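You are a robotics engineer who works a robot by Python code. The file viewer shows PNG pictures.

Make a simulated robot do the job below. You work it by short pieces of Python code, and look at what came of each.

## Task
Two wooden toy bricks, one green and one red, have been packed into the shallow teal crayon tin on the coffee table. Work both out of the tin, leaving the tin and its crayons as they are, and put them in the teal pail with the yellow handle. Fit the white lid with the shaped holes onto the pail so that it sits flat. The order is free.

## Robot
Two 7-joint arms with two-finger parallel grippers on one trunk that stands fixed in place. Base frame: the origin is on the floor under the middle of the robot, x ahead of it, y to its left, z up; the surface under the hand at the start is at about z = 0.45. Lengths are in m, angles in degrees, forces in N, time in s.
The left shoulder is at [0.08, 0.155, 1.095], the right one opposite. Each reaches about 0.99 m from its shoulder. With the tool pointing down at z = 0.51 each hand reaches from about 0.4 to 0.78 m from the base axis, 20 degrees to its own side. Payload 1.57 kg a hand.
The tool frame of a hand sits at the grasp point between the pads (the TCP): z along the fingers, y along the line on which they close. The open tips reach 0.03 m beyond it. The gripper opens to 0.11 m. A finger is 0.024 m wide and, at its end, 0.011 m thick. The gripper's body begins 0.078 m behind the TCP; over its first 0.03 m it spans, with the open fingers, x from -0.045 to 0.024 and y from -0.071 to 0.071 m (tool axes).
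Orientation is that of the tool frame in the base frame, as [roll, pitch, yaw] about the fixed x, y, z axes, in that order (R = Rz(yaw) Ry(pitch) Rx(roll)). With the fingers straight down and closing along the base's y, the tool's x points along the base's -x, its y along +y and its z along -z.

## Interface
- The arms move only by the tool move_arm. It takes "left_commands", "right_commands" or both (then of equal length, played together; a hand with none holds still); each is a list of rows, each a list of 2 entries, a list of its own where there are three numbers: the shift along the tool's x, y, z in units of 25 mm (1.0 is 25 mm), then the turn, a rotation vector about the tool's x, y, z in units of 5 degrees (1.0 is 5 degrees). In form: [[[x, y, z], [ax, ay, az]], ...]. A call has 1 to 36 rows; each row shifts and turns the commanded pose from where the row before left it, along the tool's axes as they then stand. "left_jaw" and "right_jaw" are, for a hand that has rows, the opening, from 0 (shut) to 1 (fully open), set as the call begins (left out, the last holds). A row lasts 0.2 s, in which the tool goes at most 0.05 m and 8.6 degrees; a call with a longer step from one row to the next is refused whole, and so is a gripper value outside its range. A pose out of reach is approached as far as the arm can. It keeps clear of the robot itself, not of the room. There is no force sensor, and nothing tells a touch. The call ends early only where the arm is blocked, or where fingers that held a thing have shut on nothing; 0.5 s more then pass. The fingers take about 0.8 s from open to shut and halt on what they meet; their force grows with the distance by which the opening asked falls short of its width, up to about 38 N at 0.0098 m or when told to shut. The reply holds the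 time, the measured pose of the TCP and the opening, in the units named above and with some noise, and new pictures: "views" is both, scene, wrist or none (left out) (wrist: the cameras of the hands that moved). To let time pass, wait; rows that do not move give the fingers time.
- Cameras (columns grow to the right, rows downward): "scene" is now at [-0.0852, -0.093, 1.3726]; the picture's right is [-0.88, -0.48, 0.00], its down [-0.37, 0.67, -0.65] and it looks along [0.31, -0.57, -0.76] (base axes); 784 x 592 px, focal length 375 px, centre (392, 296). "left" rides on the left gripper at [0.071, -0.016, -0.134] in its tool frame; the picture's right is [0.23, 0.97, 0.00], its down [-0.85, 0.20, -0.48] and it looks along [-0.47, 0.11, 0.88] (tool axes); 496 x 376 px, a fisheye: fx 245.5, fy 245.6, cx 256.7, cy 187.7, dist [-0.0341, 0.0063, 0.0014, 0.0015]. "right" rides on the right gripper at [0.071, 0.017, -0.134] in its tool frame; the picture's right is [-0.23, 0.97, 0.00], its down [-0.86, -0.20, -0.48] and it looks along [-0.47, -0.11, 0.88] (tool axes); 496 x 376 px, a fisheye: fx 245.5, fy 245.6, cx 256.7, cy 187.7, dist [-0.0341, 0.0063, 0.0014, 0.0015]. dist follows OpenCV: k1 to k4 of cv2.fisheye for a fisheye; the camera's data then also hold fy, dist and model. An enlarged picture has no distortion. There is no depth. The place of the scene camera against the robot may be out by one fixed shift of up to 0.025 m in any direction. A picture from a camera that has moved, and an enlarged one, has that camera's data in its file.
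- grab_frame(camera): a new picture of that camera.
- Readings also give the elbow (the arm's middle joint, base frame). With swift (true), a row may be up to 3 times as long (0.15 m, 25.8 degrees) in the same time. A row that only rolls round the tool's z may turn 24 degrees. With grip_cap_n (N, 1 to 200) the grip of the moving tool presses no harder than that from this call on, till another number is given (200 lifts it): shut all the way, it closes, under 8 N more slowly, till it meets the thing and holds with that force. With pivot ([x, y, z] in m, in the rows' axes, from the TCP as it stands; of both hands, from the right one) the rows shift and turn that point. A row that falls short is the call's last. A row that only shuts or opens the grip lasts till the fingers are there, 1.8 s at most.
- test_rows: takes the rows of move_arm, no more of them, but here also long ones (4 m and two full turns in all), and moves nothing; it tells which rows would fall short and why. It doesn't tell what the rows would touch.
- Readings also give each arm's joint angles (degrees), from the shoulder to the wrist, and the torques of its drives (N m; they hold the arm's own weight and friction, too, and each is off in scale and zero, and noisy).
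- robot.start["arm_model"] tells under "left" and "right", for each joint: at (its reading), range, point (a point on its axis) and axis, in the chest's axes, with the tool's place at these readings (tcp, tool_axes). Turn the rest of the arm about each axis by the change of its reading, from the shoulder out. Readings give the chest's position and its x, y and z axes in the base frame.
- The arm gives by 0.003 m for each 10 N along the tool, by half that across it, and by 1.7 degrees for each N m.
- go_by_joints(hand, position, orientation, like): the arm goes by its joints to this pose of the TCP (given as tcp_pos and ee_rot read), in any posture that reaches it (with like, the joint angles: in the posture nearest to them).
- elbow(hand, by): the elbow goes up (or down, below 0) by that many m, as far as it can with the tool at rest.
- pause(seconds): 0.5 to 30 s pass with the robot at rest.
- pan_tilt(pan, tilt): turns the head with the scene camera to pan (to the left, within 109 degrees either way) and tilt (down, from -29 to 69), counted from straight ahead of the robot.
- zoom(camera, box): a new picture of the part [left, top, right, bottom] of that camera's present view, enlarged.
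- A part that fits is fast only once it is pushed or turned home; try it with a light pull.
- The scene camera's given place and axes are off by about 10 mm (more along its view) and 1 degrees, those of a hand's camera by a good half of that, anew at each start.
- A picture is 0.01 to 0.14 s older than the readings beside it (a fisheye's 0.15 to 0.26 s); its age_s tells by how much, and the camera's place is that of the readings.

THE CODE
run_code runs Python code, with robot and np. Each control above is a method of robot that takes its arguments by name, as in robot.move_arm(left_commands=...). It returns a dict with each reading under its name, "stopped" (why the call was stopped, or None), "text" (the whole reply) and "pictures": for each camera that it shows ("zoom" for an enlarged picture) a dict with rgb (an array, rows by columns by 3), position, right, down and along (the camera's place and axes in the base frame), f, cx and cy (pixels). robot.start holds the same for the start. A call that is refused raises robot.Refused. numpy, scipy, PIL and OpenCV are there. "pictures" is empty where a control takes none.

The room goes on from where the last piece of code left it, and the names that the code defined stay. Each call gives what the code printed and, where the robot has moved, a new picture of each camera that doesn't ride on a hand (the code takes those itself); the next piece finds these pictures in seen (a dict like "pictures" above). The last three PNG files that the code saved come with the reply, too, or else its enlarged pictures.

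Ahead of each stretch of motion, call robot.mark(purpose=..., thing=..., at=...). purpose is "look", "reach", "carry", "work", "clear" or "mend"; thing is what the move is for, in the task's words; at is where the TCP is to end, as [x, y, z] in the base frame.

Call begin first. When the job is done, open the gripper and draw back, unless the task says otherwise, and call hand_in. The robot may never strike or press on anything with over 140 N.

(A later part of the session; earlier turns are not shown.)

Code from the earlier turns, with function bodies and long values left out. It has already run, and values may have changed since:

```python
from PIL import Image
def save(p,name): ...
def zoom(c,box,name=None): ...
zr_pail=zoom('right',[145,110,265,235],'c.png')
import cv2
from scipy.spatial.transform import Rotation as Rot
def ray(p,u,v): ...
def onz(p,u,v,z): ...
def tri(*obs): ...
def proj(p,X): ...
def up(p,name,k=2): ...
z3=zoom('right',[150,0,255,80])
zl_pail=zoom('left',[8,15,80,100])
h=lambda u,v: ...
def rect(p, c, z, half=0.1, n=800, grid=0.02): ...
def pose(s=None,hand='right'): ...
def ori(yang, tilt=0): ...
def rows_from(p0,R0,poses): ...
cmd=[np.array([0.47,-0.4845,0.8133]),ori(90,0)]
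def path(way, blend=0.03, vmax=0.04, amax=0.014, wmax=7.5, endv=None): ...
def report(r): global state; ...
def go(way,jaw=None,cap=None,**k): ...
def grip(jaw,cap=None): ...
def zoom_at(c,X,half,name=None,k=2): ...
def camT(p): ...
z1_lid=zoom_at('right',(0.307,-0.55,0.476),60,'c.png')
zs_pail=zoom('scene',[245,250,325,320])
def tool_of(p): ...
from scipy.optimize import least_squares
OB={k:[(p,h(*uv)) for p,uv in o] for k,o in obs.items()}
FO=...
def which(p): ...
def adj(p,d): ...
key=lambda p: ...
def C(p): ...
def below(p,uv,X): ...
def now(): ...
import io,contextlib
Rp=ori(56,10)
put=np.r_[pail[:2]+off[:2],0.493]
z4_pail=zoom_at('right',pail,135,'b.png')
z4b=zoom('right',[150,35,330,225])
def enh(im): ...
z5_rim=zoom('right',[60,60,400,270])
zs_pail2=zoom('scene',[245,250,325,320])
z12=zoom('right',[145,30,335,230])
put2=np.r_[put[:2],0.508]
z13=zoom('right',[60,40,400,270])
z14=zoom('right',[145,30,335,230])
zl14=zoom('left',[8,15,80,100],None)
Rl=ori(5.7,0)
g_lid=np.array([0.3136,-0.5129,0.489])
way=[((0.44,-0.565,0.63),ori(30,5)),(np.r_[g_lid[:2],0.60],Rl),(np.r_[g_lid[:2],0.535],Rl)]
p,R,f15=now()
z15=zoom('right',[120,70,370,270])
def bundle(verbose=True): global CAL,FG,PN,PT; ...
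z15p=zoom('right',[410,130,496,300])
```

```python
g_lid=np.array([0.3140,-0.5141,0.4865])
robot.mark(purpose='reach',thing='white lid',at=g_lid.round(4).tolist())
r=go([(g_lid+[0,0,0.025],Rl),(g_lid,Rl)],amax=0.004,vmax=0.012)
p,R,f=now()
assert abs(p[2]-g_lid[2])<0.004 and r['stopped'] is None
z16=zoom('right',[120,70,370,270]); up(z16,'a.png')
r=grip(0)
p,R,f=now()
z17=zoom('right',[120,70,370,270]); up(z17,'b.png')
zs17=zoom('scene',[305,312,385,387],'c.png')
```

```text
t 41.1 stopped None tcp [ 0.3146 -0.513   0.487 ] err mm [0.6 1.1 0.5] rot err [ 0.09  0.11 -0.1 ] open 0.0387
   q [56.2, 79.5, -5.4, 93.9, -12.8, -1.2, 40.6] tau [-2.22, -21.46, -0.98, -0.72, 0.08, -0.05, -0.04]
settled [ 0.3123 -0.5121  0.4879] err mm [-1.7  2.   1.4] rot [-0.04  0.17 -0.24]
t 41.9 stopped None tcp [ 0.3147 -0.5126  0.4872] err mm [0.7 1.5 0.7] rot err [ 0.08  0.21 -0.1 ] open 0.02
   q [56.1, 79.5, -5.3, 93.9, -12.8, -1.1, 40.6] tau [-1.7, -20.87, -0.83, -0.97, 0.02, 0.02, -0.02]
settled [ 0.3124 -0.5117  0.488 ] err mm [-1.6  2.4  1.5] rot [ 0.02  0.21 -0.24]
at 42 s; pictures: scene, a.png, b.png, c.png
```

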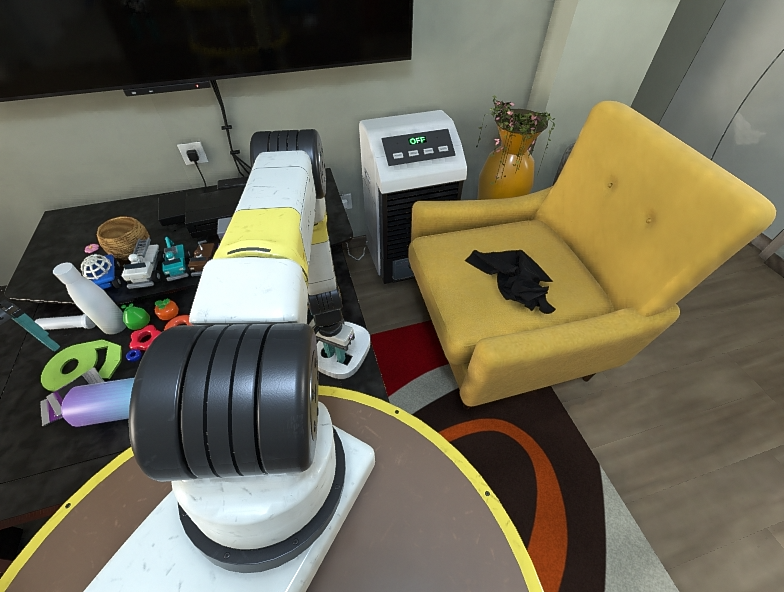

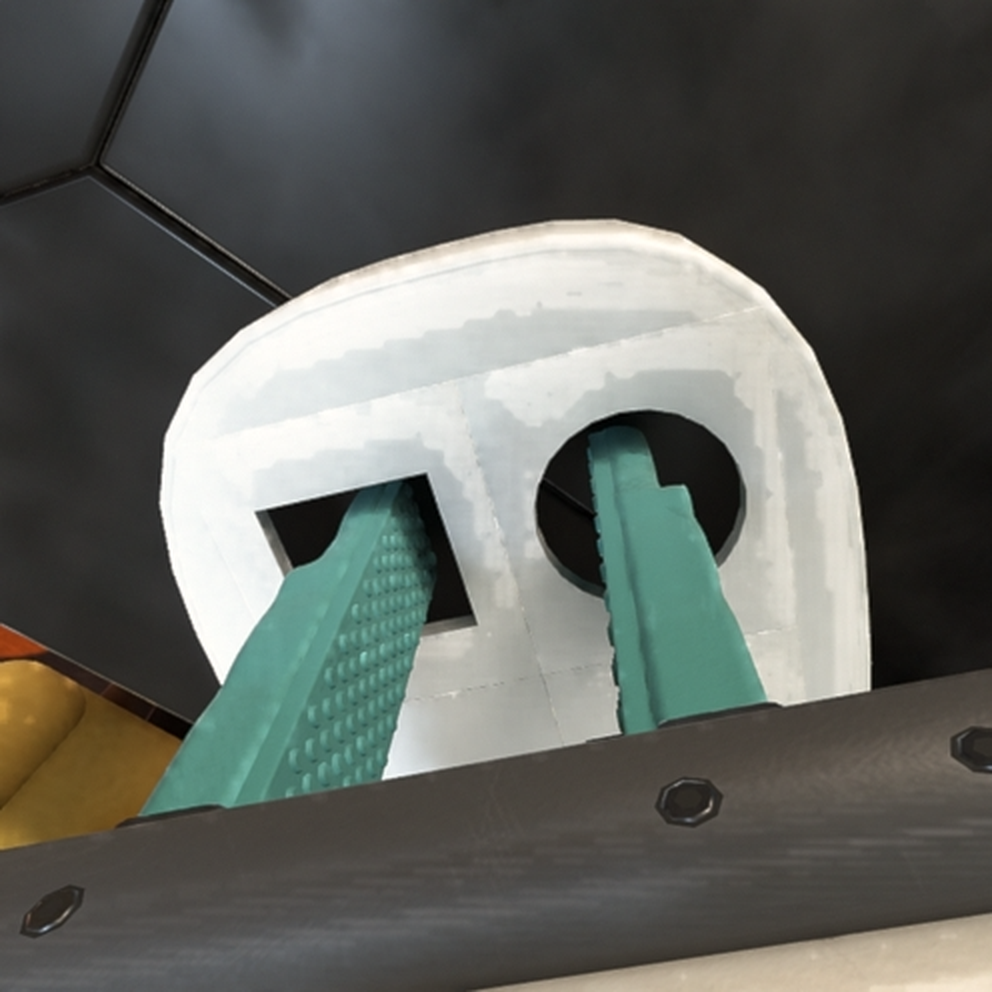

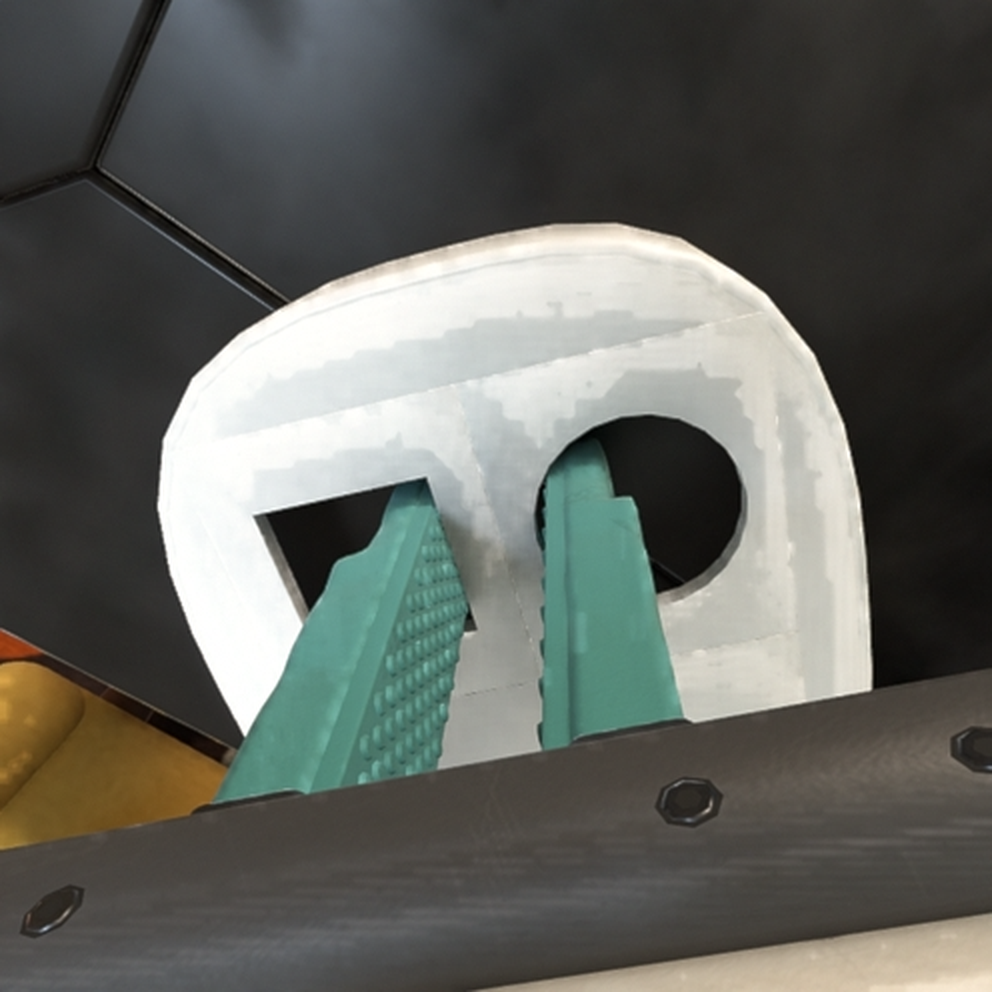

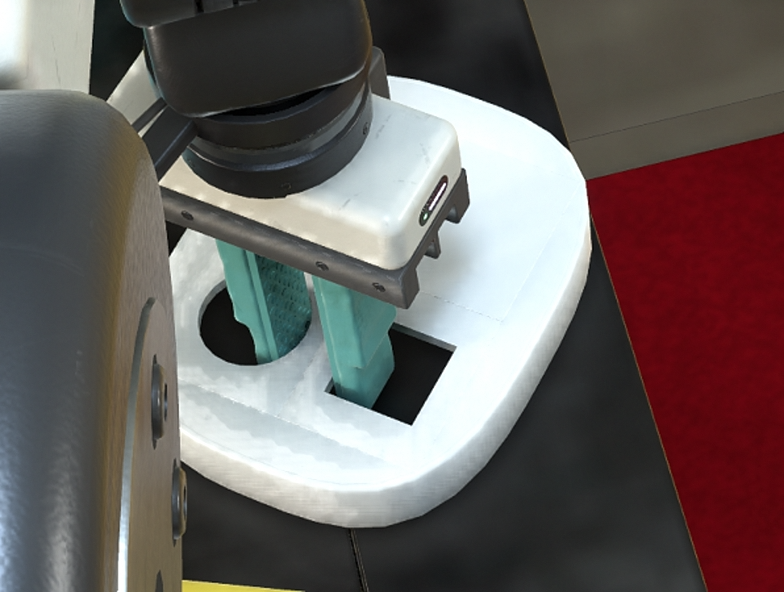

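```python
for k,uv in {'s2':(255,511),'s3':(426,473),'s4':(478,624),'j':(95,167)}.items(): OB[k].append((z16,h(*uv)))
bundle(False); print(PT['s3'],PT['j'])
from scipy.ndimage import map_coordinates, gaussian_filter
def se(q,t,dr=0):
    cx,cy,z,ang,a,b,n=q[:7]
    r=(np.abs(np.cos(t)/a)**n+np.abs(np.sin(t)/b)**n)**(-1/n)+dr
    return np.stack([cx+r*np.cos(t+ang),cy+r*np.sin(t+ang),np.full(np.shape(r),z)],-1)
def se_res(q,X):
    cx,cy,z,ang,a,b,n=q[:7]; d=X[:,:2]-[cx,cy]; t=np.arctan2(d[:,1],d[:,0])-ang
    return np.hypot(*d.T)-(np.abs(np.cos(t)/a)**n+np.abs(np.sin(t)/b)**n)**(-1/n)
RIM={
'z14':(z14,[h(*a) for a in [(176,381),(216,307),(277,262),(605,197),(683,215),(755,270),(806,355),(828,440),(835,540),(836,650),(830,735),(712,889),(600,912),(520,921),(445,917),(395,899),(283,773),(225,650),(170,468)]]),
'z15p':(z15p,[h(*a) for a in [(397,698),(402,737),(425,765),(480,802),(575,839),(650,850),(730,847),(830,820),(930,778),(985,361),(940,365),(870,384),(775,419),(600,519),(470,604),(424,646)]]),
'zs':(zs_pail,[(161,192),(177,156),(205,131),(280,100),(365,80),(407,78),(440,85),(468,103),(490,133),(521,200),(533,245),(533,280),(520,312),(492,340),(455,360),(380,383),(322,397),(282,400),(247,392)]),
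'zr':(zr_pail,[(186,168),(161,175),(134,199),(117,232),(135,411),(190,434),(243,443),(272,440),(298,425),(320,396),(349,335),(361,285),(359,256),(345,228),(318,206),(262,180),(217,169)]),
'zl':(zl_pail,[h(*a) for a in [(138,498),(109,510),(90,548),(75,640),(84,702),(109,750),(170,809),(270,879),(328,898),(355,886),(382,845),(401,780),(398,720),(372,668),(300,587),(215,524),(173,504)]]),
}
def fit_rim():
    ks=list(RIM)
    def res(x,v=False):
        q=x[:7];N=x[7:].reshape(-1,6);r=[]
        for k,nn in zip(ks,N):
            p,uvs=RIM[k]; pc=adj(C(p),nn)
            X=np.array([onz(pc,*uv,q[2]) for uv in uvs]); e=se_res(q,X); r.append(e/0.0004)
            if v: print(k,np.round(e*1000,1),nn)
            r.append(nn/([0.0009]*3+[0.0016]*3))
        return np.concatenate(r)
    s=least_squares(res,np.r_[0.586,-0.622,0.557,np.radians(-34),0.078,0.063,3,np.zeros(6*len(ks))],x_scale=np.r_[[.001]*6,0.1,[.001]*(6*len(ks))],loss='soft_l1')
    res(s.x,True); print(np.sqrt(np.diag(np.linalg.inv(s.jac.T@s.jac)))[:7]); return s.x[:7],dict(zip(ks,s.x[7:].reshape(-1,6)))
qr,RN=fit_rim(); print(qr,np.degrees(qr[3]))
ims=[]
for p in (z14,z13,z5_rim,z15p,zs_pail2,zl_pail):
    im=rect(C(p),qr[:2],qr[2],0.1,500,grid=None)
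    for X in se(qr,np.linspace(0,2*np.pi,60)): cv2.circle(im,(int(round((qr[1]+0.1-X[1])/0.0004-.5)),int(round((qr[0]+0.1-X[0])/0.0004-.5))),1,(255,0,0),-1)
    ims.append(im)
Image.fromarray(np.vstack([np.hstack(ims[:3]),np.hstack(ims[3:])])).save('a.png')
```

```text
cost 21.09553194139052 
 [[ 0.0089  0.001   0.0087 -0.0018  0.      0.003 ]
 [-0.0034 -0.0028  0.0077 -0.014   0.0028  0.0029]
 [ 0.0049 -0.0001 -0.0093  0.009   0.0043  0.0038]] [0.0115 0.0296] 
sd [0.0006 0.0008 0.0011 0.003  0.0032 0.0026] [0.0006 0.0008 0.002 ] 
 [[ 0.0013  0.0007  0.0002 -0.0004  0.0007 -0.0001]
 [-0.0011  0.     -0.0014  0.0001 -0.0007 -0.0002]
 [-0.0003 -0.0004 -0.0002  0.0002 -0.0006  0.0006]
 [ 0.0006 -0.0005  0.0006  0.0001  0.0007  0.0001]
 [-0.0001 -0.0002  0.0001  0.0003  0.0001 -0.0004]]
[ 0.3009 -0.4971  0.4752] [ 0.2448 -0.4387  0.4454]
z14 [ 0.2  0.  -0.2 -0.3 -0.1 -0.2  0.2  0.3  0.1  0.1  0.2  0.6 -0.3 -0.5
 -0.1  0.1  0.2  0.1  0.2] [-0.0003 -0.0054  0.0009  0.     -0.0002 -0.0001]
z15p [-0.4 -0.   0.3  1.  -0.3 -1.   0.5  0.2 -1.6 -0.3  0.1 -0.1  0.6 -0.1
 -0.  -0.1] [ 0.0001  0.     -0.0017  0.      0.0025  0.0008]
zs [ 0.4  0.4  0.1 -0.2 -0.6 -0.2  0.5  0.5 -0.2  0.3  0.   0.1  0.1  0.2
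  0.2 -0.8 -0.6  0.2  0.4] [-0.0001 -0.0001  0.0003  0.0006  0.0001 -0.0002]
zr [-0.9 -0.2  0.1  0.   0.   0.6 -1.2 -0.4  0.1 -0.1  0.2 -0.3  0.1  0.4
  0.1  0.3 -1. ] [-0.0007 -0.0003 -0.0007  0.0001 -0.0007  0.0003]
zl [-0.4 -0.1 -0.5 -0.6 -0.1  1.1  0.4  0.1 -0.  -1.2 -1.  -1.8 -0.1  1.4
  4.   1.  -0.3] [ 0.      0.0012  0.0002  0.0075  0.0014 -0.0013]
[0.0009 0.001  0.0011 0.0039 0.0002 0.0002 0.0311]
[ 0.5862 -0.6245  0.554  -0.6515  0.0777  0.0615  3.0022] -37.32663513715224
at 42 s; pictures: a.png
```

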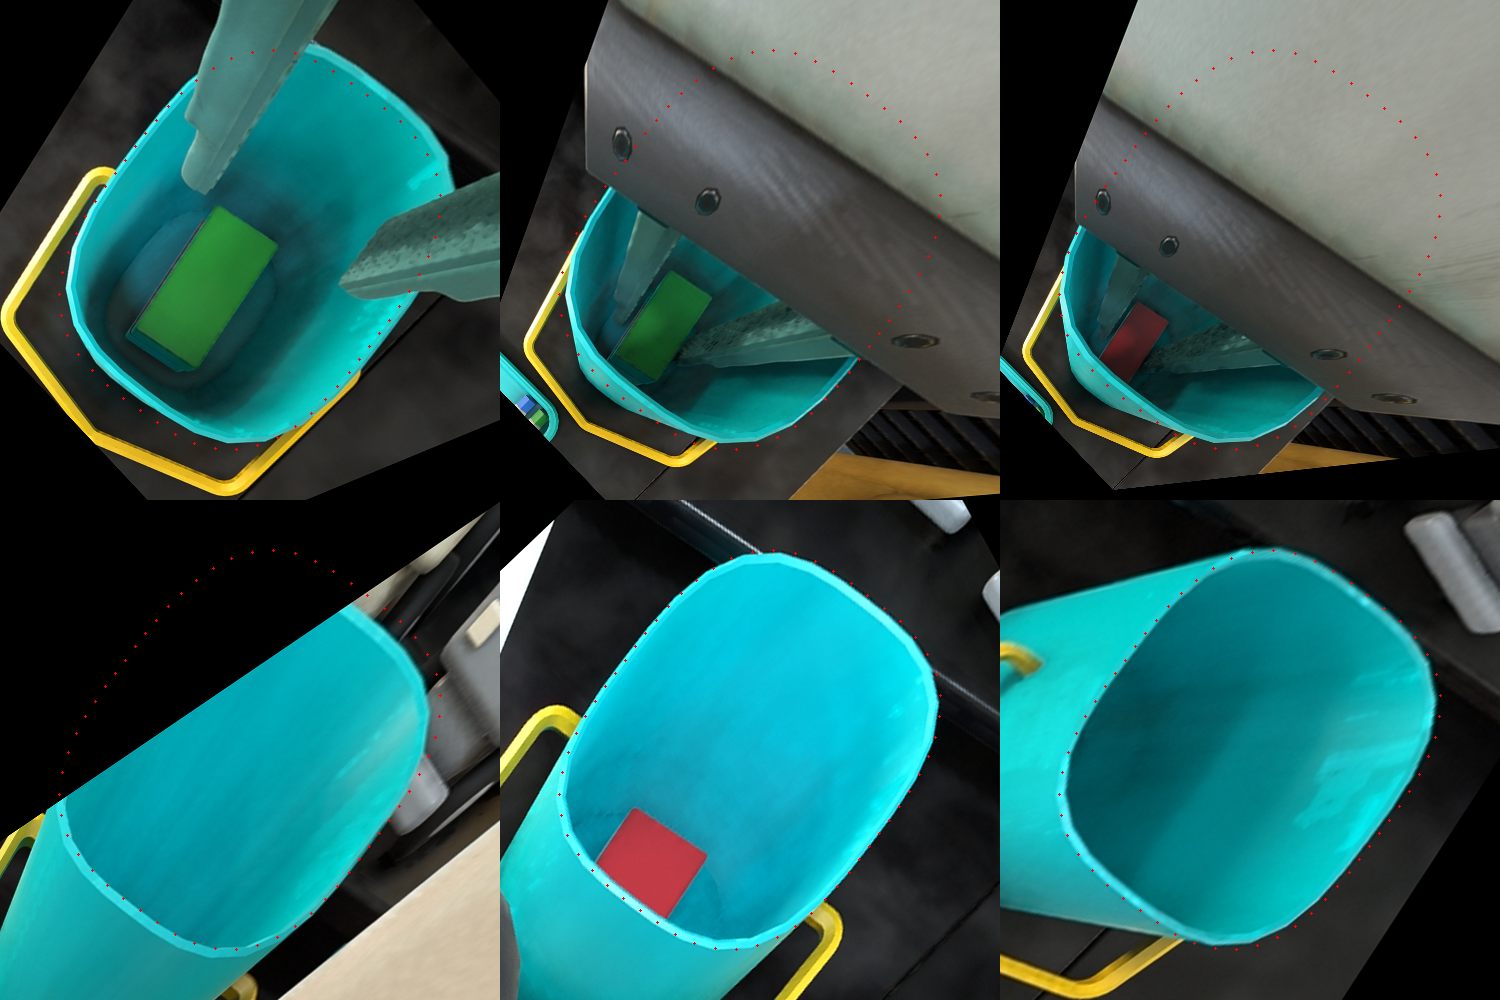

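```python
def rim_pts(p,q,w=0.005):
    pc=C(p); im=gaussian_filter(p['rgb'].astype(float),(0.7,0.7,0)); out=[]
    dr=np.arange(-w,w,0.0001)
    for t in np.radians(np.arange(0,360,9)):
        X=se(q,np.full(dr.shape,t),dr)
        if ((X-pc['position'])@pc['along']).min()<0.02: continue
        uv=proj(pc,X)
        if uv.min()<2 or uv[:,0].max()>im.shape[1]-3 or uv[:,1].max()>im.shape[0]-3: continue
        c=np.stack([map_coordinates(im[...,k],[uv[:,1],uv[:,0]],order=1) for k in range(3)],1)
        s=c[:,2]-c[:,0]*0.7; g=np.gradient(gaussian_filter(s,2)); i=np.argmin(g[14:-4])+14
        ci=c[i-13]
        if ci[2]>110 and ci[2]>0.93*ci[1] and ci[0]<0.5*ci[2] and g[i]<-1.5 and not (c[min(i+12,len(c)-1)][1]>1.12*c[min(i+12,len(c)-1)][2]+5): out.append(tuple(uv[i]))
    return out
q2=qr.copy(); q2[:2]+=[0.002,-0.0015]
ims=[]
for k,p in dict(z4b=z4b,z12=z12,z13=z13,z5=z5_rim).items():
    uvs=rim_pts(p,q2); RIM[k]=(p,uvs); im=p['rgb'].copy()
    for a in uvs: cv2.circle(im,(int(round(a[0])),int(round(a[1]))),2,(255,0,0),-1)
    ims.append(im)
Image.fromarray(np.vstack([np.hstack(ims[:2]),np.hstack(ims[2:])])).save('a.png')
def onzv(p,uvs,z):
    uvs=np.array(uvs); d=np.outer((uvs[:,0]-p['cx'])/p['f'],p['right'])+np.outer((uvs[:,1]-p['cy'])/p['f'],p['down'])+p['along']
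    return p['position']+d*((z-p['position'][2])/d[:,2])[:,None]
rob=lambda r:np.sign(r)*np.sqrt(2*2.25*(np.sqrt(1+r*r/2.25)-1))
def bundle2():
    global CAL,PN,PT,FG,qr
    names=list(OB); X0=np.array([PT[k] for k in names])
    keys=sorted({key(p) for k in names for p,_ in OB[k] if which(p)==0}|{key(p) for p,_ in RIM.values() if which(p)==0}); n=len(keys)
    def un(x): return x[:18].reshape(3,6),x[18:20],x[20:27],x[27:27+6*n].reshape(n,6),x[27+6*n:].reshape(-1,3)
    def res(x,v=False):
        Cc,F,q,N,X=un(x); r=[]; cache={}
        def cam(p):
            if id(p) not in cache:
                w=which(p); cache[id(p)]=adj(p,Cc[w]+(N[keys.index(key(p))] if w==0 else 0))
            return cache[id(p)]
        for k,Xk in zip(names,X):
            for p,uv in OB[k]: r.append(rob((proj(cam(p),Xk)[0]-uv)/(1.5 if k[0] in 'rgjp' else 0.6)))
        for k,(p,uvs) in RIM.items():
            e=se_res(q,onzv(cam(p),uvs,q[2])); r.append(rob(e/(0.001 if k in('zl','zs') else 0.0005)))
            if v: print(k,len(e),np.round(np.median(np.abs(e))*1000,2), N[keys.index(key(p))] if which(p)==0 else '')
        for p,uv,y,s in FO:
            pt,Rt=tool_of(p); r.append((proj(adj(p,Cc[0]),pt+Rt.apply([s*F[0],y,F[1]]))[0]-uv)/4)
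        for g in ('r','g','st'):
            zz=np.array([Xk[2] for k,Xk in zip(names,X) if k[0] in g and len(k)==2]); r.append((zz-zz.mean())/0.0003)
        r.append((F-[0.011,0.03])/[0.003,0.001])
        r+= [Cc[0]/([.006]*3+[.008]*3),Cc[1]/([.006]*3+[.008]*3),Cc[2]/([.015]*3+[.015]*3),(N/([.001]*3+[.0016]*3)).ravel()]
        return np.concatenate(r)
    x0=np.r_[CAL.ravel(),FG,qr,np.zeros(6*n),X0.ravel()]
    s=least_squares(res,x0,x_scale='jac',max_nfev=25)
    CAL,FG,qr,N,X=un(s.x); PN=dict(zip(keys,N)); PT=dict(zip(names,X)); res(s.x,True)
    sd=np.sqrt(np.diag(np.linalg.inv(s.jac.T@s.jac)))
    print('cost',s.cost,'\n',CAL,FG,'\nsd',sd[:6],'\n',qr,np.degrees(qr[3]),sd[20:27],'\n',N)
bundle2(); print(PT['s3'],PT['j'],PT['g1'])
```

```text
z14 19 0.26 [ 0.     -0.0039  0.0025  0.0022  0.0001  0.0001]
z15p 16 0.27 [-0.001   0.0004 -0.0018  0.0002  0.0002 -0.0019]
zs 19 0.25 
zr 17 0.23 [-0.0012 -0.0003 -0.001  -0.0006 -0.0015  0.0022]
zl 17 0.97 
z4b 21 0.11 [ 0.      0.0002 -0.0021 -0.0004 -0.0001 -0.    ]
z12 24 0.1 [ 0.0006  0.0012 -0.0002 -0.0005  0.0003  0.0002]
z13 12 0.25 [ 0.0006 -0.0007 -0.0004  0.0003  0.0004  0.0002]
z5 10 0.27 [-0.0008  0.0004  0.0007 -0.0001 -0.0001 -0.    ]
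cost 99.06539624377108 
 [[ 0.0087  0.0008  0.0082 -0.0035  0.0012  0.0034]
 [-0.0032  0.0016  0.009  -0.0087  0.0026  0.0046]
 [ 0.0049  0.0036 -0.01    0.013   0.0045  0.0047]] [0.0116 0.0295] 
sd [0.0004 0.0006 0.0011 0.0019 0.0019 0.002 ] 
 [ 0.5882 -0.6259  0.5524 -0.6514  0.0784  0.0622  2.9422] -37.320463657572496 [0.0006 0.0007 0.0013 0.0044 0.0003 0.0002 0.024 ] 
 [[ 0.0015  0.0011  0.0003 -0.0005  0.0006 -0.0001]
 [-0.001   0.0004 -0.0018  0.0002  0.0002 -0.0019]
 [-0.0012 -0.0003 -0.001  -0.0006 -0.0015  0.0022]
 [ 0.0009  0.0001  0.0004 -0.0002  0.0001 -0.0002]
 [ 0.0002  0.      0.0005  0.0001  0.0002 -0.0003]
 [ 0.0006  0.0012 -0.0002 -0.0005  0.0003  0.0002]
 [ 0.0006 -0.0007 -0.0004  0.0003  0.0004  0.0002]
 [ 0.     -0.0039  0.0025  0.0022  0.0001  0.0001]
 [-0.0008  0.0004  0.0007 -0.0001 -0.0001 -0.    ]
 [ 0.      0.0002 -0.0021 -0.0004 -0.0001 -0.    ]]
[ 0.301  -0.4975  0.4756] [ 0.245  -0.439   0.4458] [ 0.5432 -0.3781  0.4691]
at 42 s; pictures: a.png
```

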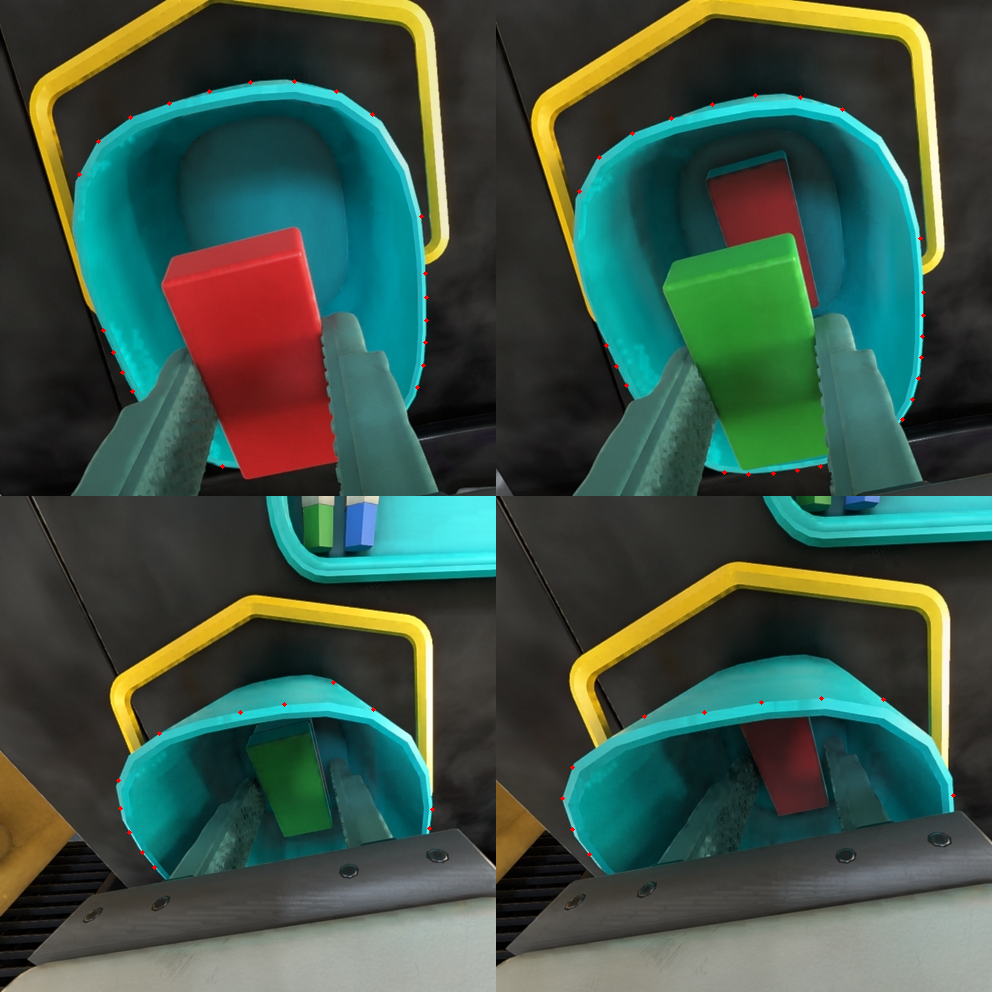

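```python
R14=RIM.pop('z14')
with contextlib.redirect_stdout(io.StringIO()) as s_: bundle2()
print(qr,np.degrees(qr[3]),CAL[0],PT['s3'],PT['j'])
zt=np.mean([PT[k][2] for k in ('s1','s2','s3','s4','t1','t2','t3')])
lc=onz(C(z3),*h(555,547),zt); ey=(PT['s3']-PT['s2'])+(PT['s4']-PT['s1'])+(PT['t3']-PT['t1']); la=np.degrees(np.arctan2(ey[1],ey[0]))
print('lid centre',lc,la)
# lid outline
out=[h(*a) for a in [(590,101),(660,99),(727,119),(785,163),(830,223),(875,320),(915,465),(937,598),(933,660),(914,715),(879,765),(830,803),(720,864),(600,906),(480,922),(418,911),(365,883),(318,835),(275,770),(225,675),(173,528),(163,455),(173,385),(201,322),(248,267),(320,216),(450,148)]]
X=onzv(C(z3),out,zt-0.002)
s=least_squares(lambda q:se_res(np.r_[q[:2],0,q[2:]],X),[lc[0],lc[1],np.radians(la+90),0.086,0.07,3],x_scale=[.001,.001,.01,.001,.001,.1]); print(s.x,np.degrees(s.x[2]),np.abs(s.fun).max())
RL=ori(la,0); LP={k:RL.inv().apply(PT[k]-lc) for k in ('s1','s2','s3','s4','t1','t2','t3')}; LP['c']=np.zeros(3)
for k,uv in {'c':(541,672),'m':(461,379),'k':(763,307)}.items(): 
    v=RL.inv().apply(onz(C(z16),*h(*uv),zt)-lc); print(k,v)
    if k!='c': LP[k]=v
def in_tool(p):
    # calibrated camera expressed in the tool frame
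    pt,Rt=tool_of(p); q=adj(p,CAL[0]); q['position']=Rt.inv().apply(q['position']-pt)
    for k in ('right','down','along'): q[k]=Rt.inv().apply(q[k])
    return q
def true_tool(p):
    pc,Rc=camT(C(p)); pi,Ri=camT(in_tool(p)); Rt=Rc*Ri.inv(); return pc-Rt.apply(pi),Rt
pt,Rt=true_tool(z16); print('tool at z16',pt,Rt.as_euler('xyz',degrees=True),'lid centre in tool',Rt.inv().apply(lc-pt))
zL=Rt.inv().apply(lc-pt)[2]
for k,a,b in [('s2',(255,511),(254,514)),('s3',(426,473),(426,477)),('s4',(478,624),(477,629)),('k',(763,307),(763,313))]:
    print(k,onz(in_tool(z16),*h(*a),zL),onz(in_tool(z17),*h(*b),zL),LP[k])
z17b=zoom('right',[120,70,370,270])
robot.mark(purpose='carry',thing='white lid',at=[0.561,-0.605,0.571])
r=go([(cmd[0]+[0,0,0.035],Rl)],amax=0.003,vmax=0.01)
z18=zoom('right',[120,70,370,270]); 
Image.fromarray(np.hstack([z17b['rgb'],z18['rgb']])).resize((1488,744),Image.LANCZOS).save('a.png')
zs18=zoom('scene',[305,312,385,387],'b.png')
```

```text
[ 0.5878 -0.6255  0.552  -0.6494  0.0782  0.0621  2.9264] -37.209388275635256 [ 0.0087  0.0008  0.0083 -0.0033  0.0013  0.0032] [ 0.3011 -0.4973  0.4756] [ 0.2452 -0.4389  0.4459]
lid centre [ 0.3159 -0.5458  0.4756] 5.427866215527904
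[ 0.3168 -0.5461  1.6515  0.0864  0.0709  2.9565] 94.62382044595145 0.0008349300867939169
c [0.0003 0.0001 0.    ]
m [0.0652 0.0013 0.    ]
k [0.0653 0.0547 0.    ]
tool at z16 [ 0.3138 -0.5133  0.488 ] [-179.852     0.0519   95.4829] lid centre in tool [-0.0325 -0.001   0.0125]
s2 [ 0.0173 -0.0456  0.0125] [ 0.0168 -0.046   0.0125] [ 0.0497 -0.0447 -0.    ]
s3 [ 0.0172 -0.0111  0.0125] [ 0.0164 -0.0114  0.0125] [ 0.0497 -0.0101 -0.0001]
s4 [-0.0173 -0.0108  0.0125] [-0.0184 -0.0113  0.0125] [ 0.0152 -0.0098  0.    ]
k [0.0327 0.0538 0.0125] [0.0317 0.0537 0.0125] [0.0653 0.0547 0.    ]
t 43.6 stopped None tcp [ 0.3147 -0.5123  0.5225] err mm [0.7 1.8 1. ] rot err [ 0.08  0.21 -0.1 ] open 0.0199
   q [55.6, 74.5, -5.4, 99.0, -12.5, -1.1, 40.3] tau [-2.23, -21.25, -1.23, -1.05, 0.09, 0.09, 0.02]
at 44 s; pictures: scene, a.png, b.png
```

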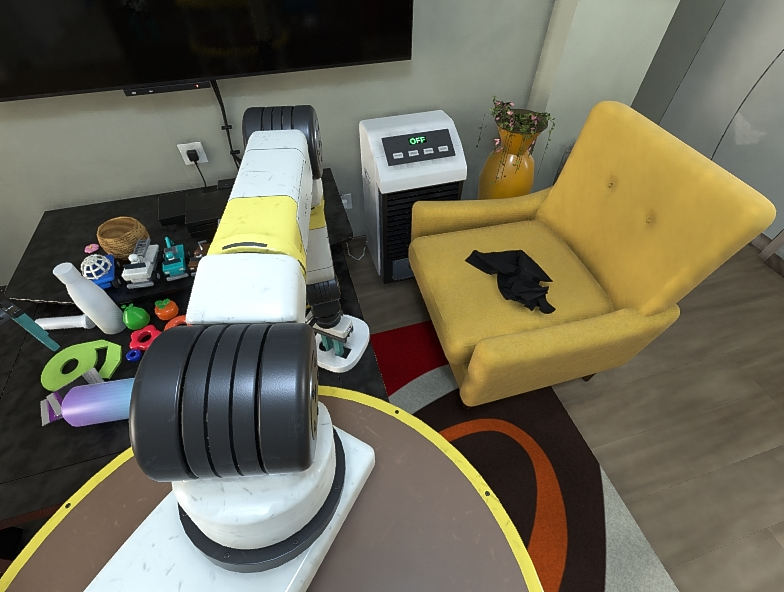

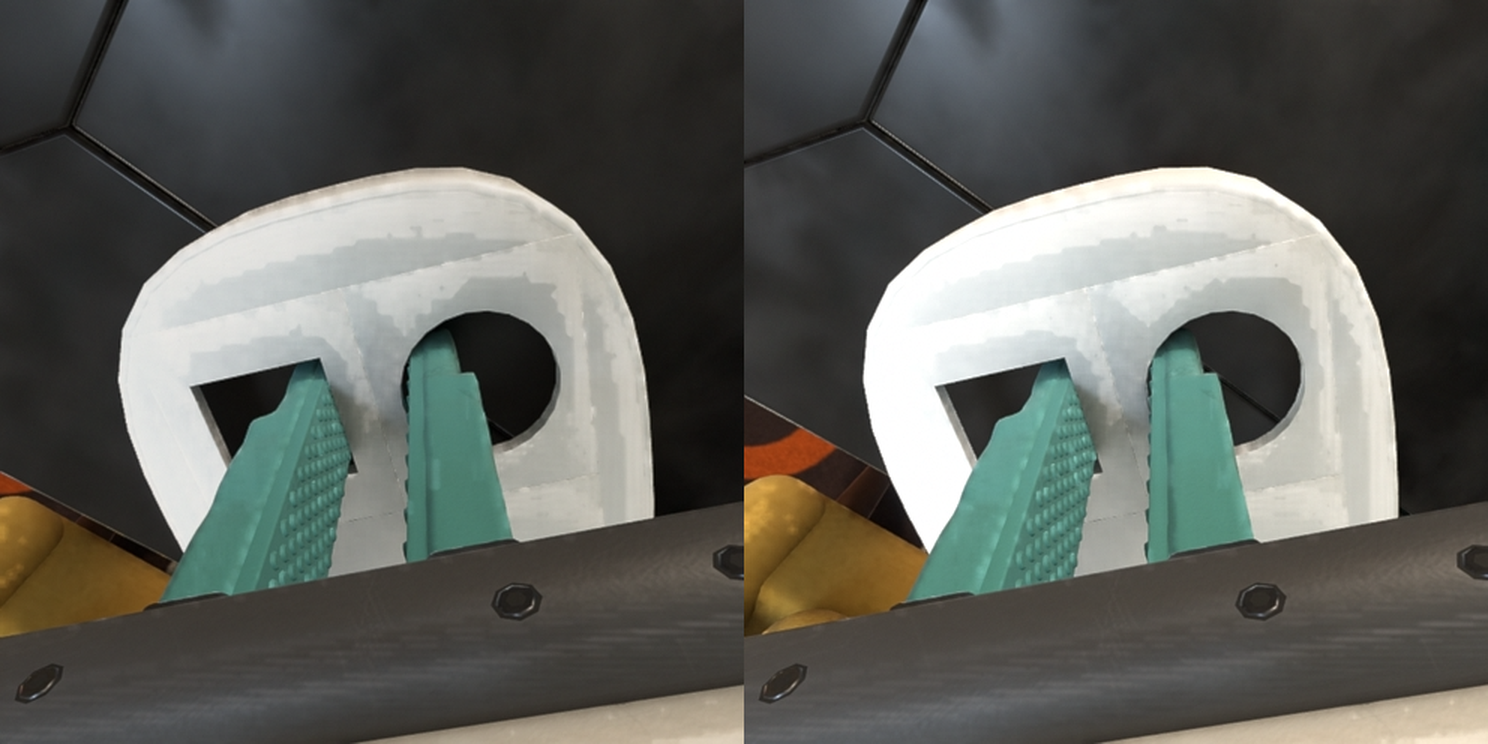

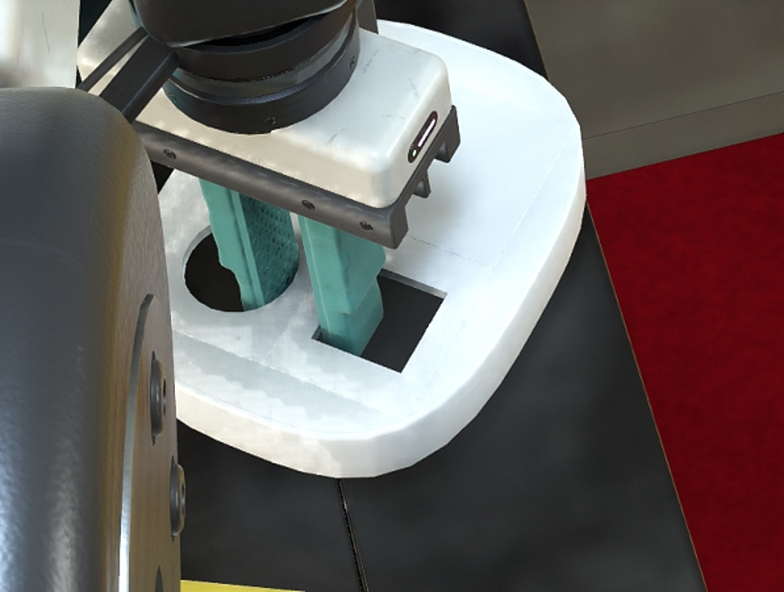

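```python
Rf=ori(53.2,0); lid_t=np.array([-0.0334,-0.0013,0.0125])
pc=np.array([0.5874,-0.6250,0.553])
xy=(pc-Rf.apply(lid_t))[:2]-[0.0004,0.0]; print(xy)
robot.mark(purpose='carry',thing='white lid',at=[round(xy[0],4),round(xy[1],4),0.57])
r=go([(np.r_[cmd[0][:2]+[0.02,-0.005],0.64],ori(12,0)),(np.r_[xy,0.645],Rf),(np.r_[xy,0.607],Rf)],blend=0.06,amax=0.006,vmax=0.03)
import time; time.sleep(0.5)
p,R,f19=now(); up(f19,'a.png')
z19=zoom('right',[110,50,380,270])
zl19=zoom('left',[8,15,80,100],None); up(zl19,'b.png')
zs19=zoom('scene',[245,245,325,320],'c.png')
```

```text
[ 0.561 -0.604]
t 47.7 stopped None tcp [ 0.5612 -0.6037  0.6066] err mm [ 0.2  0.3 -0.4] rot err [ 0.2  0.1 -0. ] open 0.0199
   q [50.4, 80.6, 12.5, 51.6, -26.7, 44.0, 6.4] tau [-2.76, -26.75, 1.42, -7.56, 0.06, -0.08, 0.06]
settled [ 0.5612 -0.6034  0.6073] err mm [0.2 0.5 0.3] rot [ 0.15  0.09 -0.01]
at 48 s; pictures: scene, a.png, b.png, c.png
```

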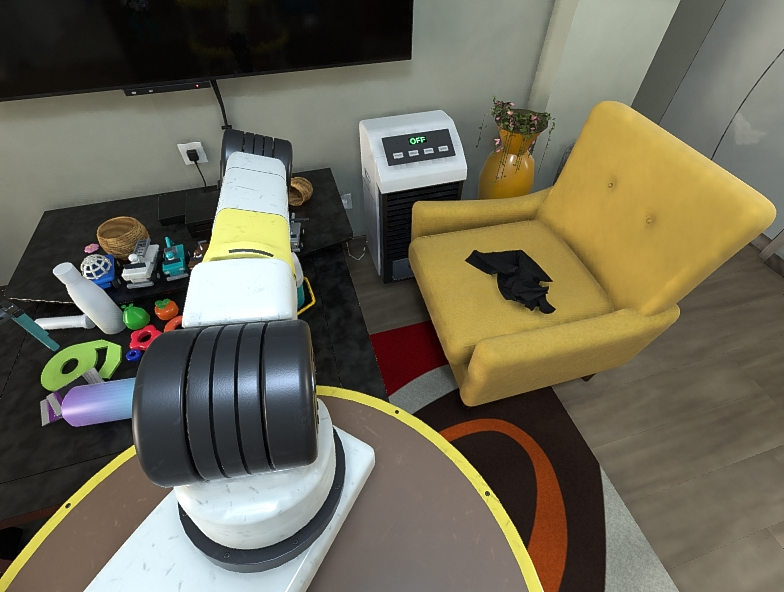

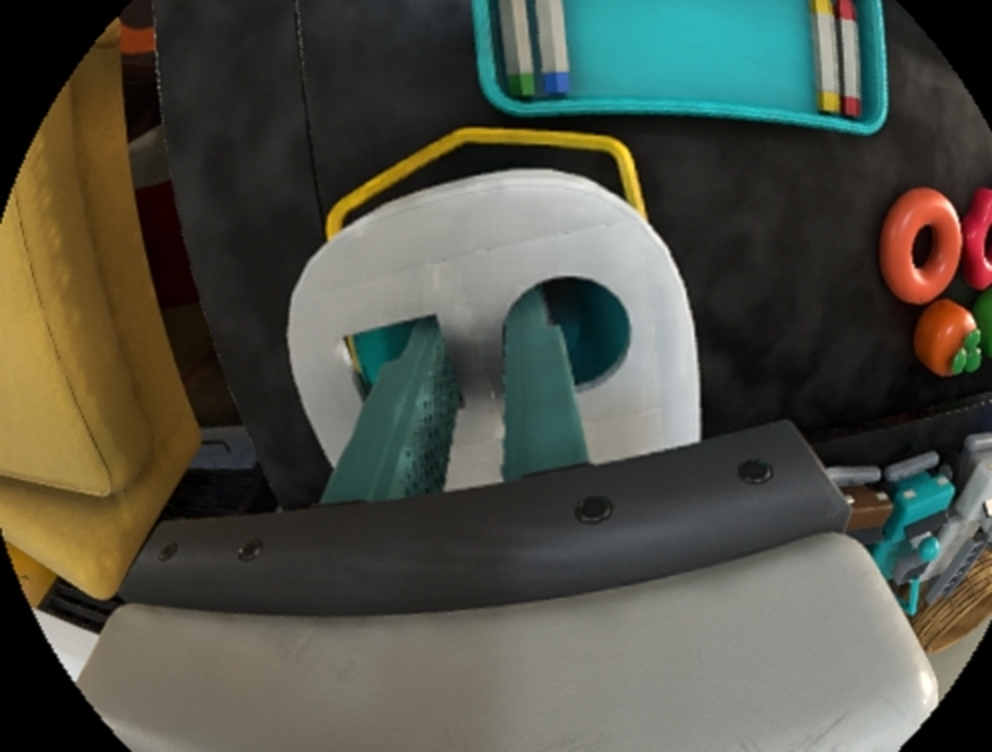

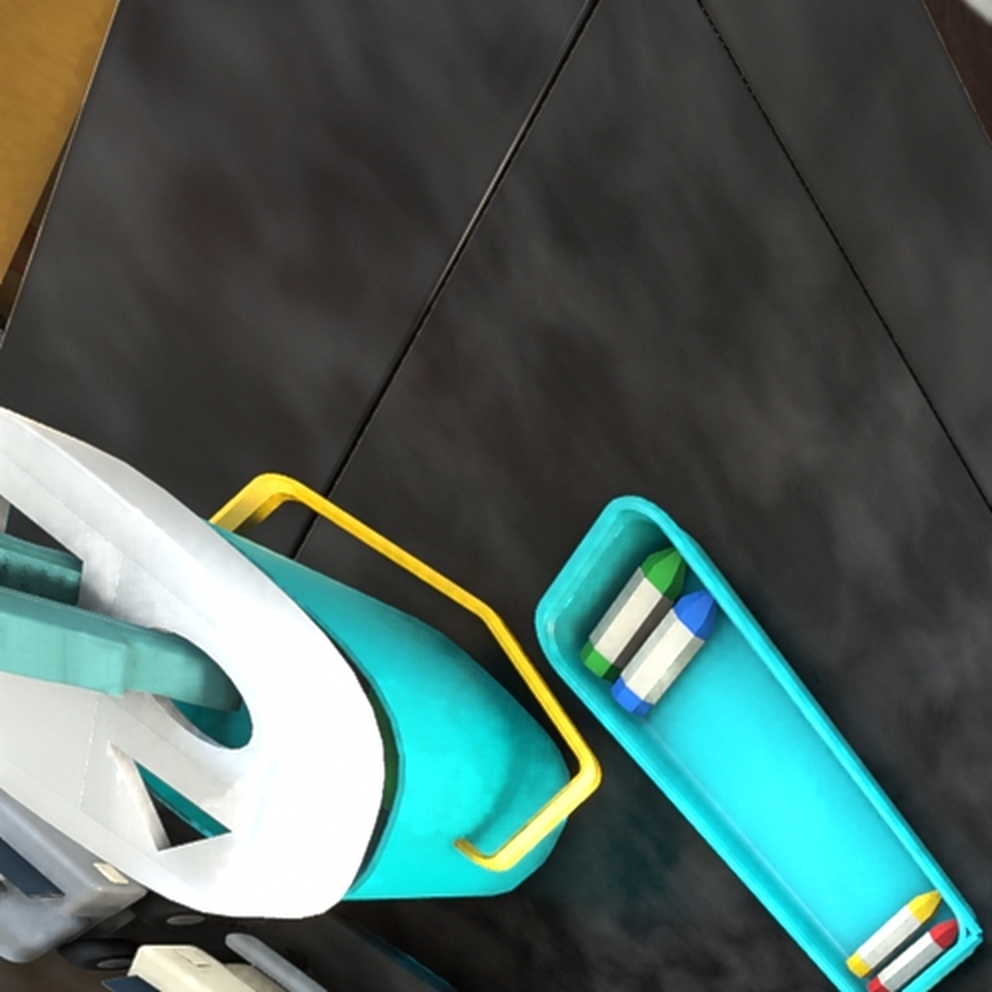

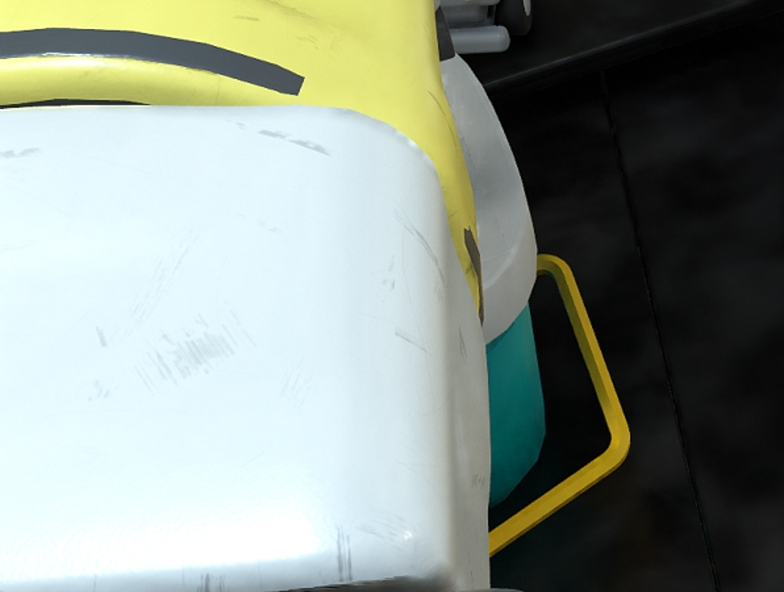

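```python
def lid_model(p,R):
    c=p+R.apply(lid_t); ex=R.apply([1,0,0]); ang=np.arctan2(ex[1],ex[0])-np.radians(0.4)
    return c,ang
def overlay(pic,p,R,k=2,cam=None):
    im=cv2.resize(pic['rgb'],None,fx=k,fy=k,interpolation=cv2.INTER_CUBIC); cam=cam or C(pic)
    c,ang=lid_model(p,R); t=np.linspace(0,2*np.pi,72)
    RLn=ori(np.degrees(ang)-90,0)
    for X,col in ((se(qr,t),(255,0,0)),(se(np.r_[c[:2],c[2]-0.028,ang,0.086,0.070,2.95],t),(0,0,255)),(c+RLn.apply(np.array(list(LP.values()))),(255,0,255))):
        for a in proj(cam,X): cv2.circle(im,(int(round((a[0]+.5)*k-.5)),int(round((a[1]+.5)*k-.5))),2,col,-1)
    return im
Image.fromarray(overlay(zl19,p,R)[380:960,0:620]).resize((1240,1160),Image.LANCZOS).save('a.png')
Image.fromarray(np.hstack([overlay(z19,p,R)[200:792,100:892],overlay(zs19,p,R,1)])).save('b.png')
Image.fromarray(np.hstack([rect(C(z),(0.52,-0.58),0.485,0.09,500) for z in (z19,z13,z4_pail)])).save('c.png')
```

```text
at 48 s; pictures: a.png, b.png, c.png
```

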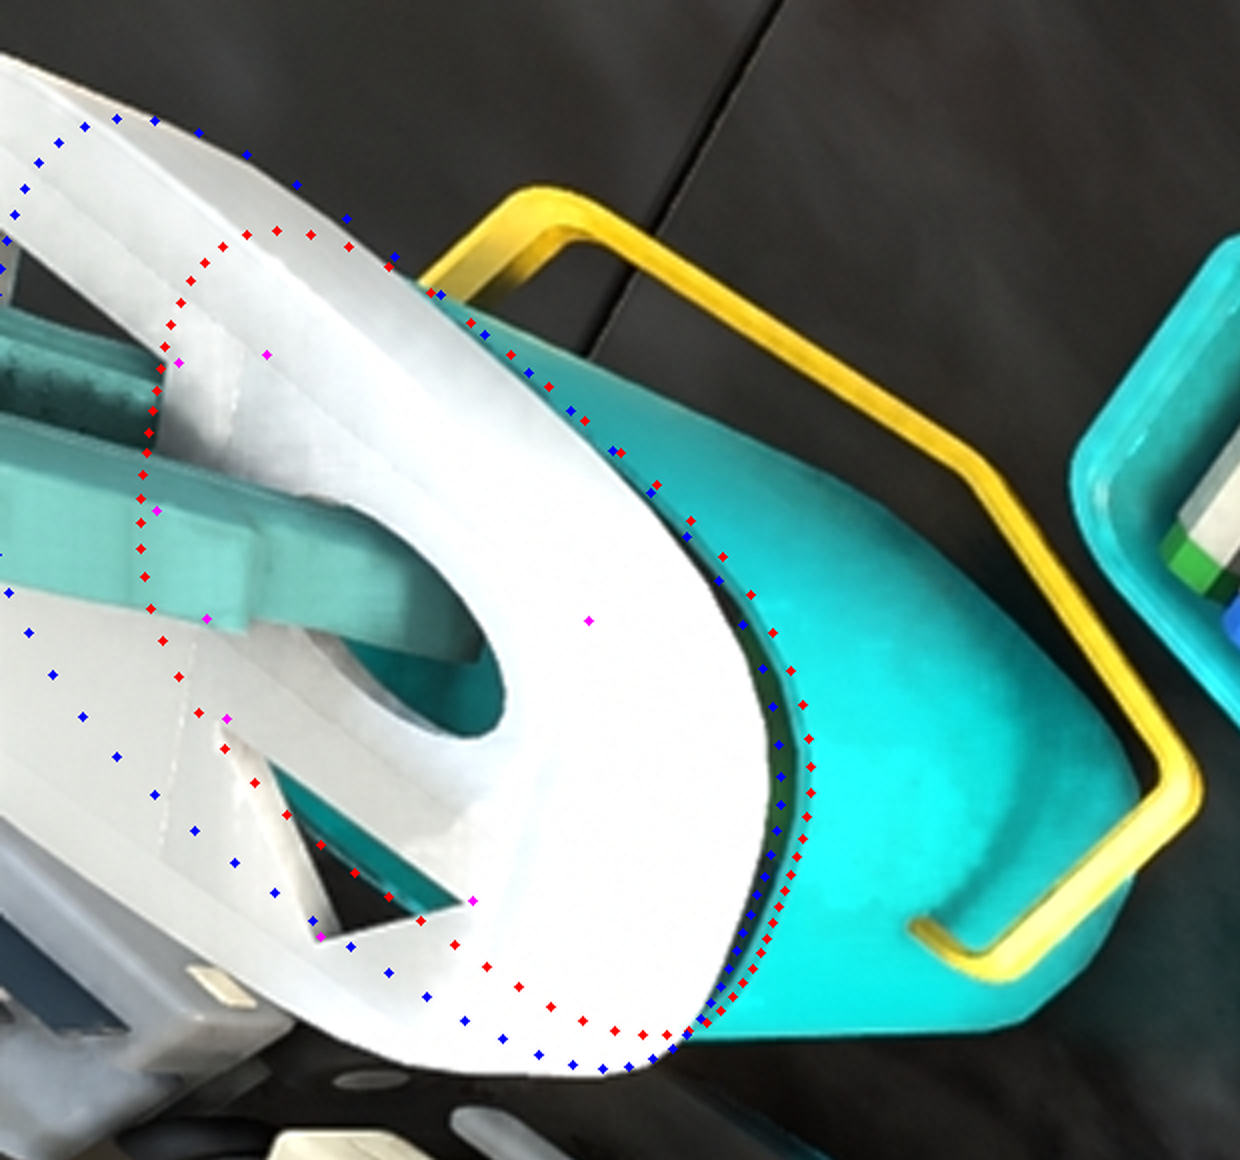

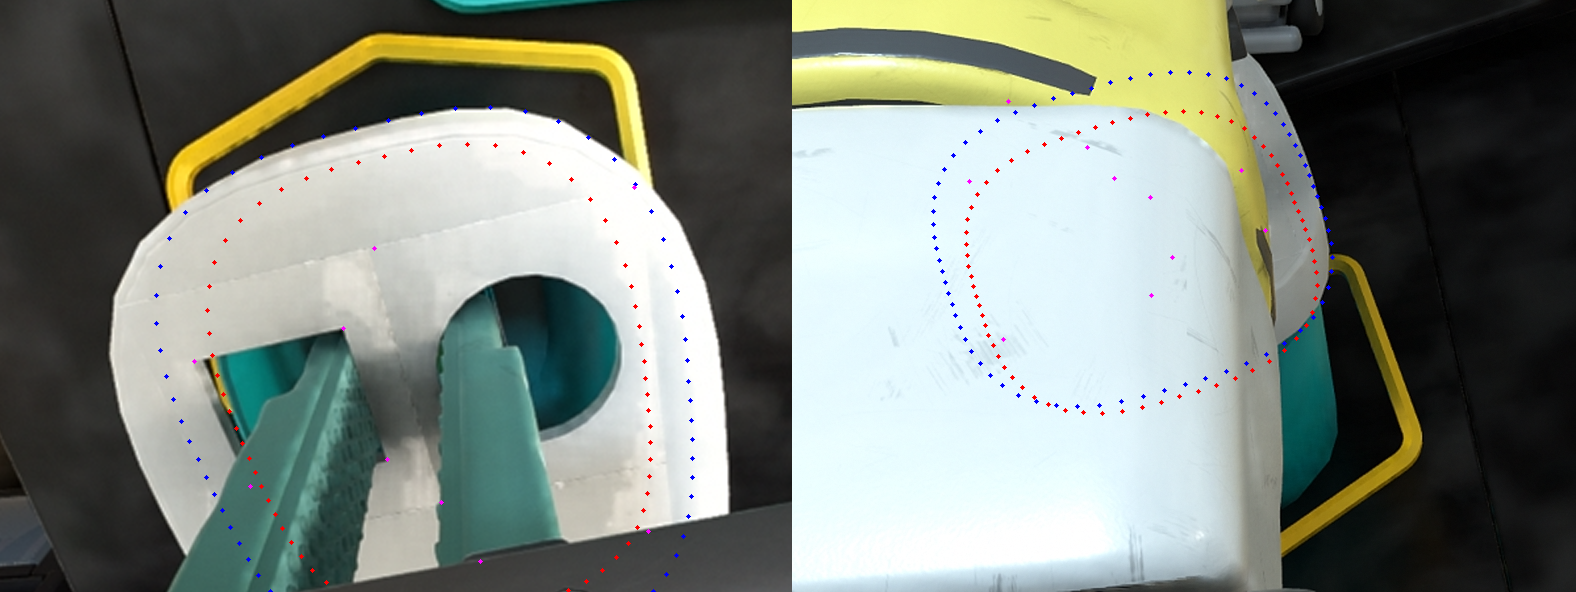

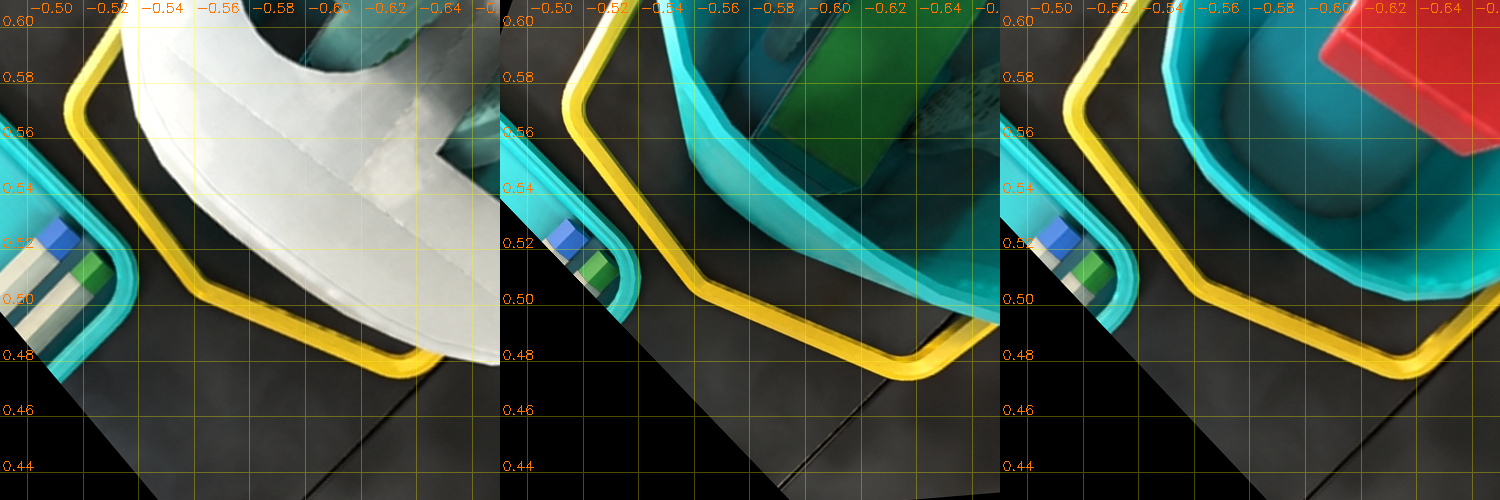

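```python
def look(tag=None):
    p,R,f=now()
    a=zoom('right',[110,50,380,270]); b=zoom('left',[8,15,80,100]); c=zoom('scene',[245,245,325,320])
    up(a,'a.png'); Image.fromarray(overlay(b,p,R)[380:960,0:620]).resize((930,870),Image.LANCZOS).save('b.png'); save(c,'c.png')
    return a,b,c
r=go([(np.r_[xy,0.580],Rf)],amax=0.003,vmax=0.006)
L20=look()
```

```text
t 49.3 stopped None tcp [ 0.561  -0.6033  0.5799] err mm [-0.   0.7 -0.1] rot err [ 0.14  0.02 -0.  ] open 0.0199
   q [50.2, 84.7, 12.4, 46.9, -26.5, 44.2, 5.4] tau [-2.9, -26.84, 1.07, -7.28, -0.07, 0.07, 0.05]
settled [ 0.5614 -0.6038  0.5799] err mm [ 0.4  0.1 -0.1] rot [ 0.09 -0.01 -0.14]
at 49 s; pictures: scene, a.png, b.png, c.png
```

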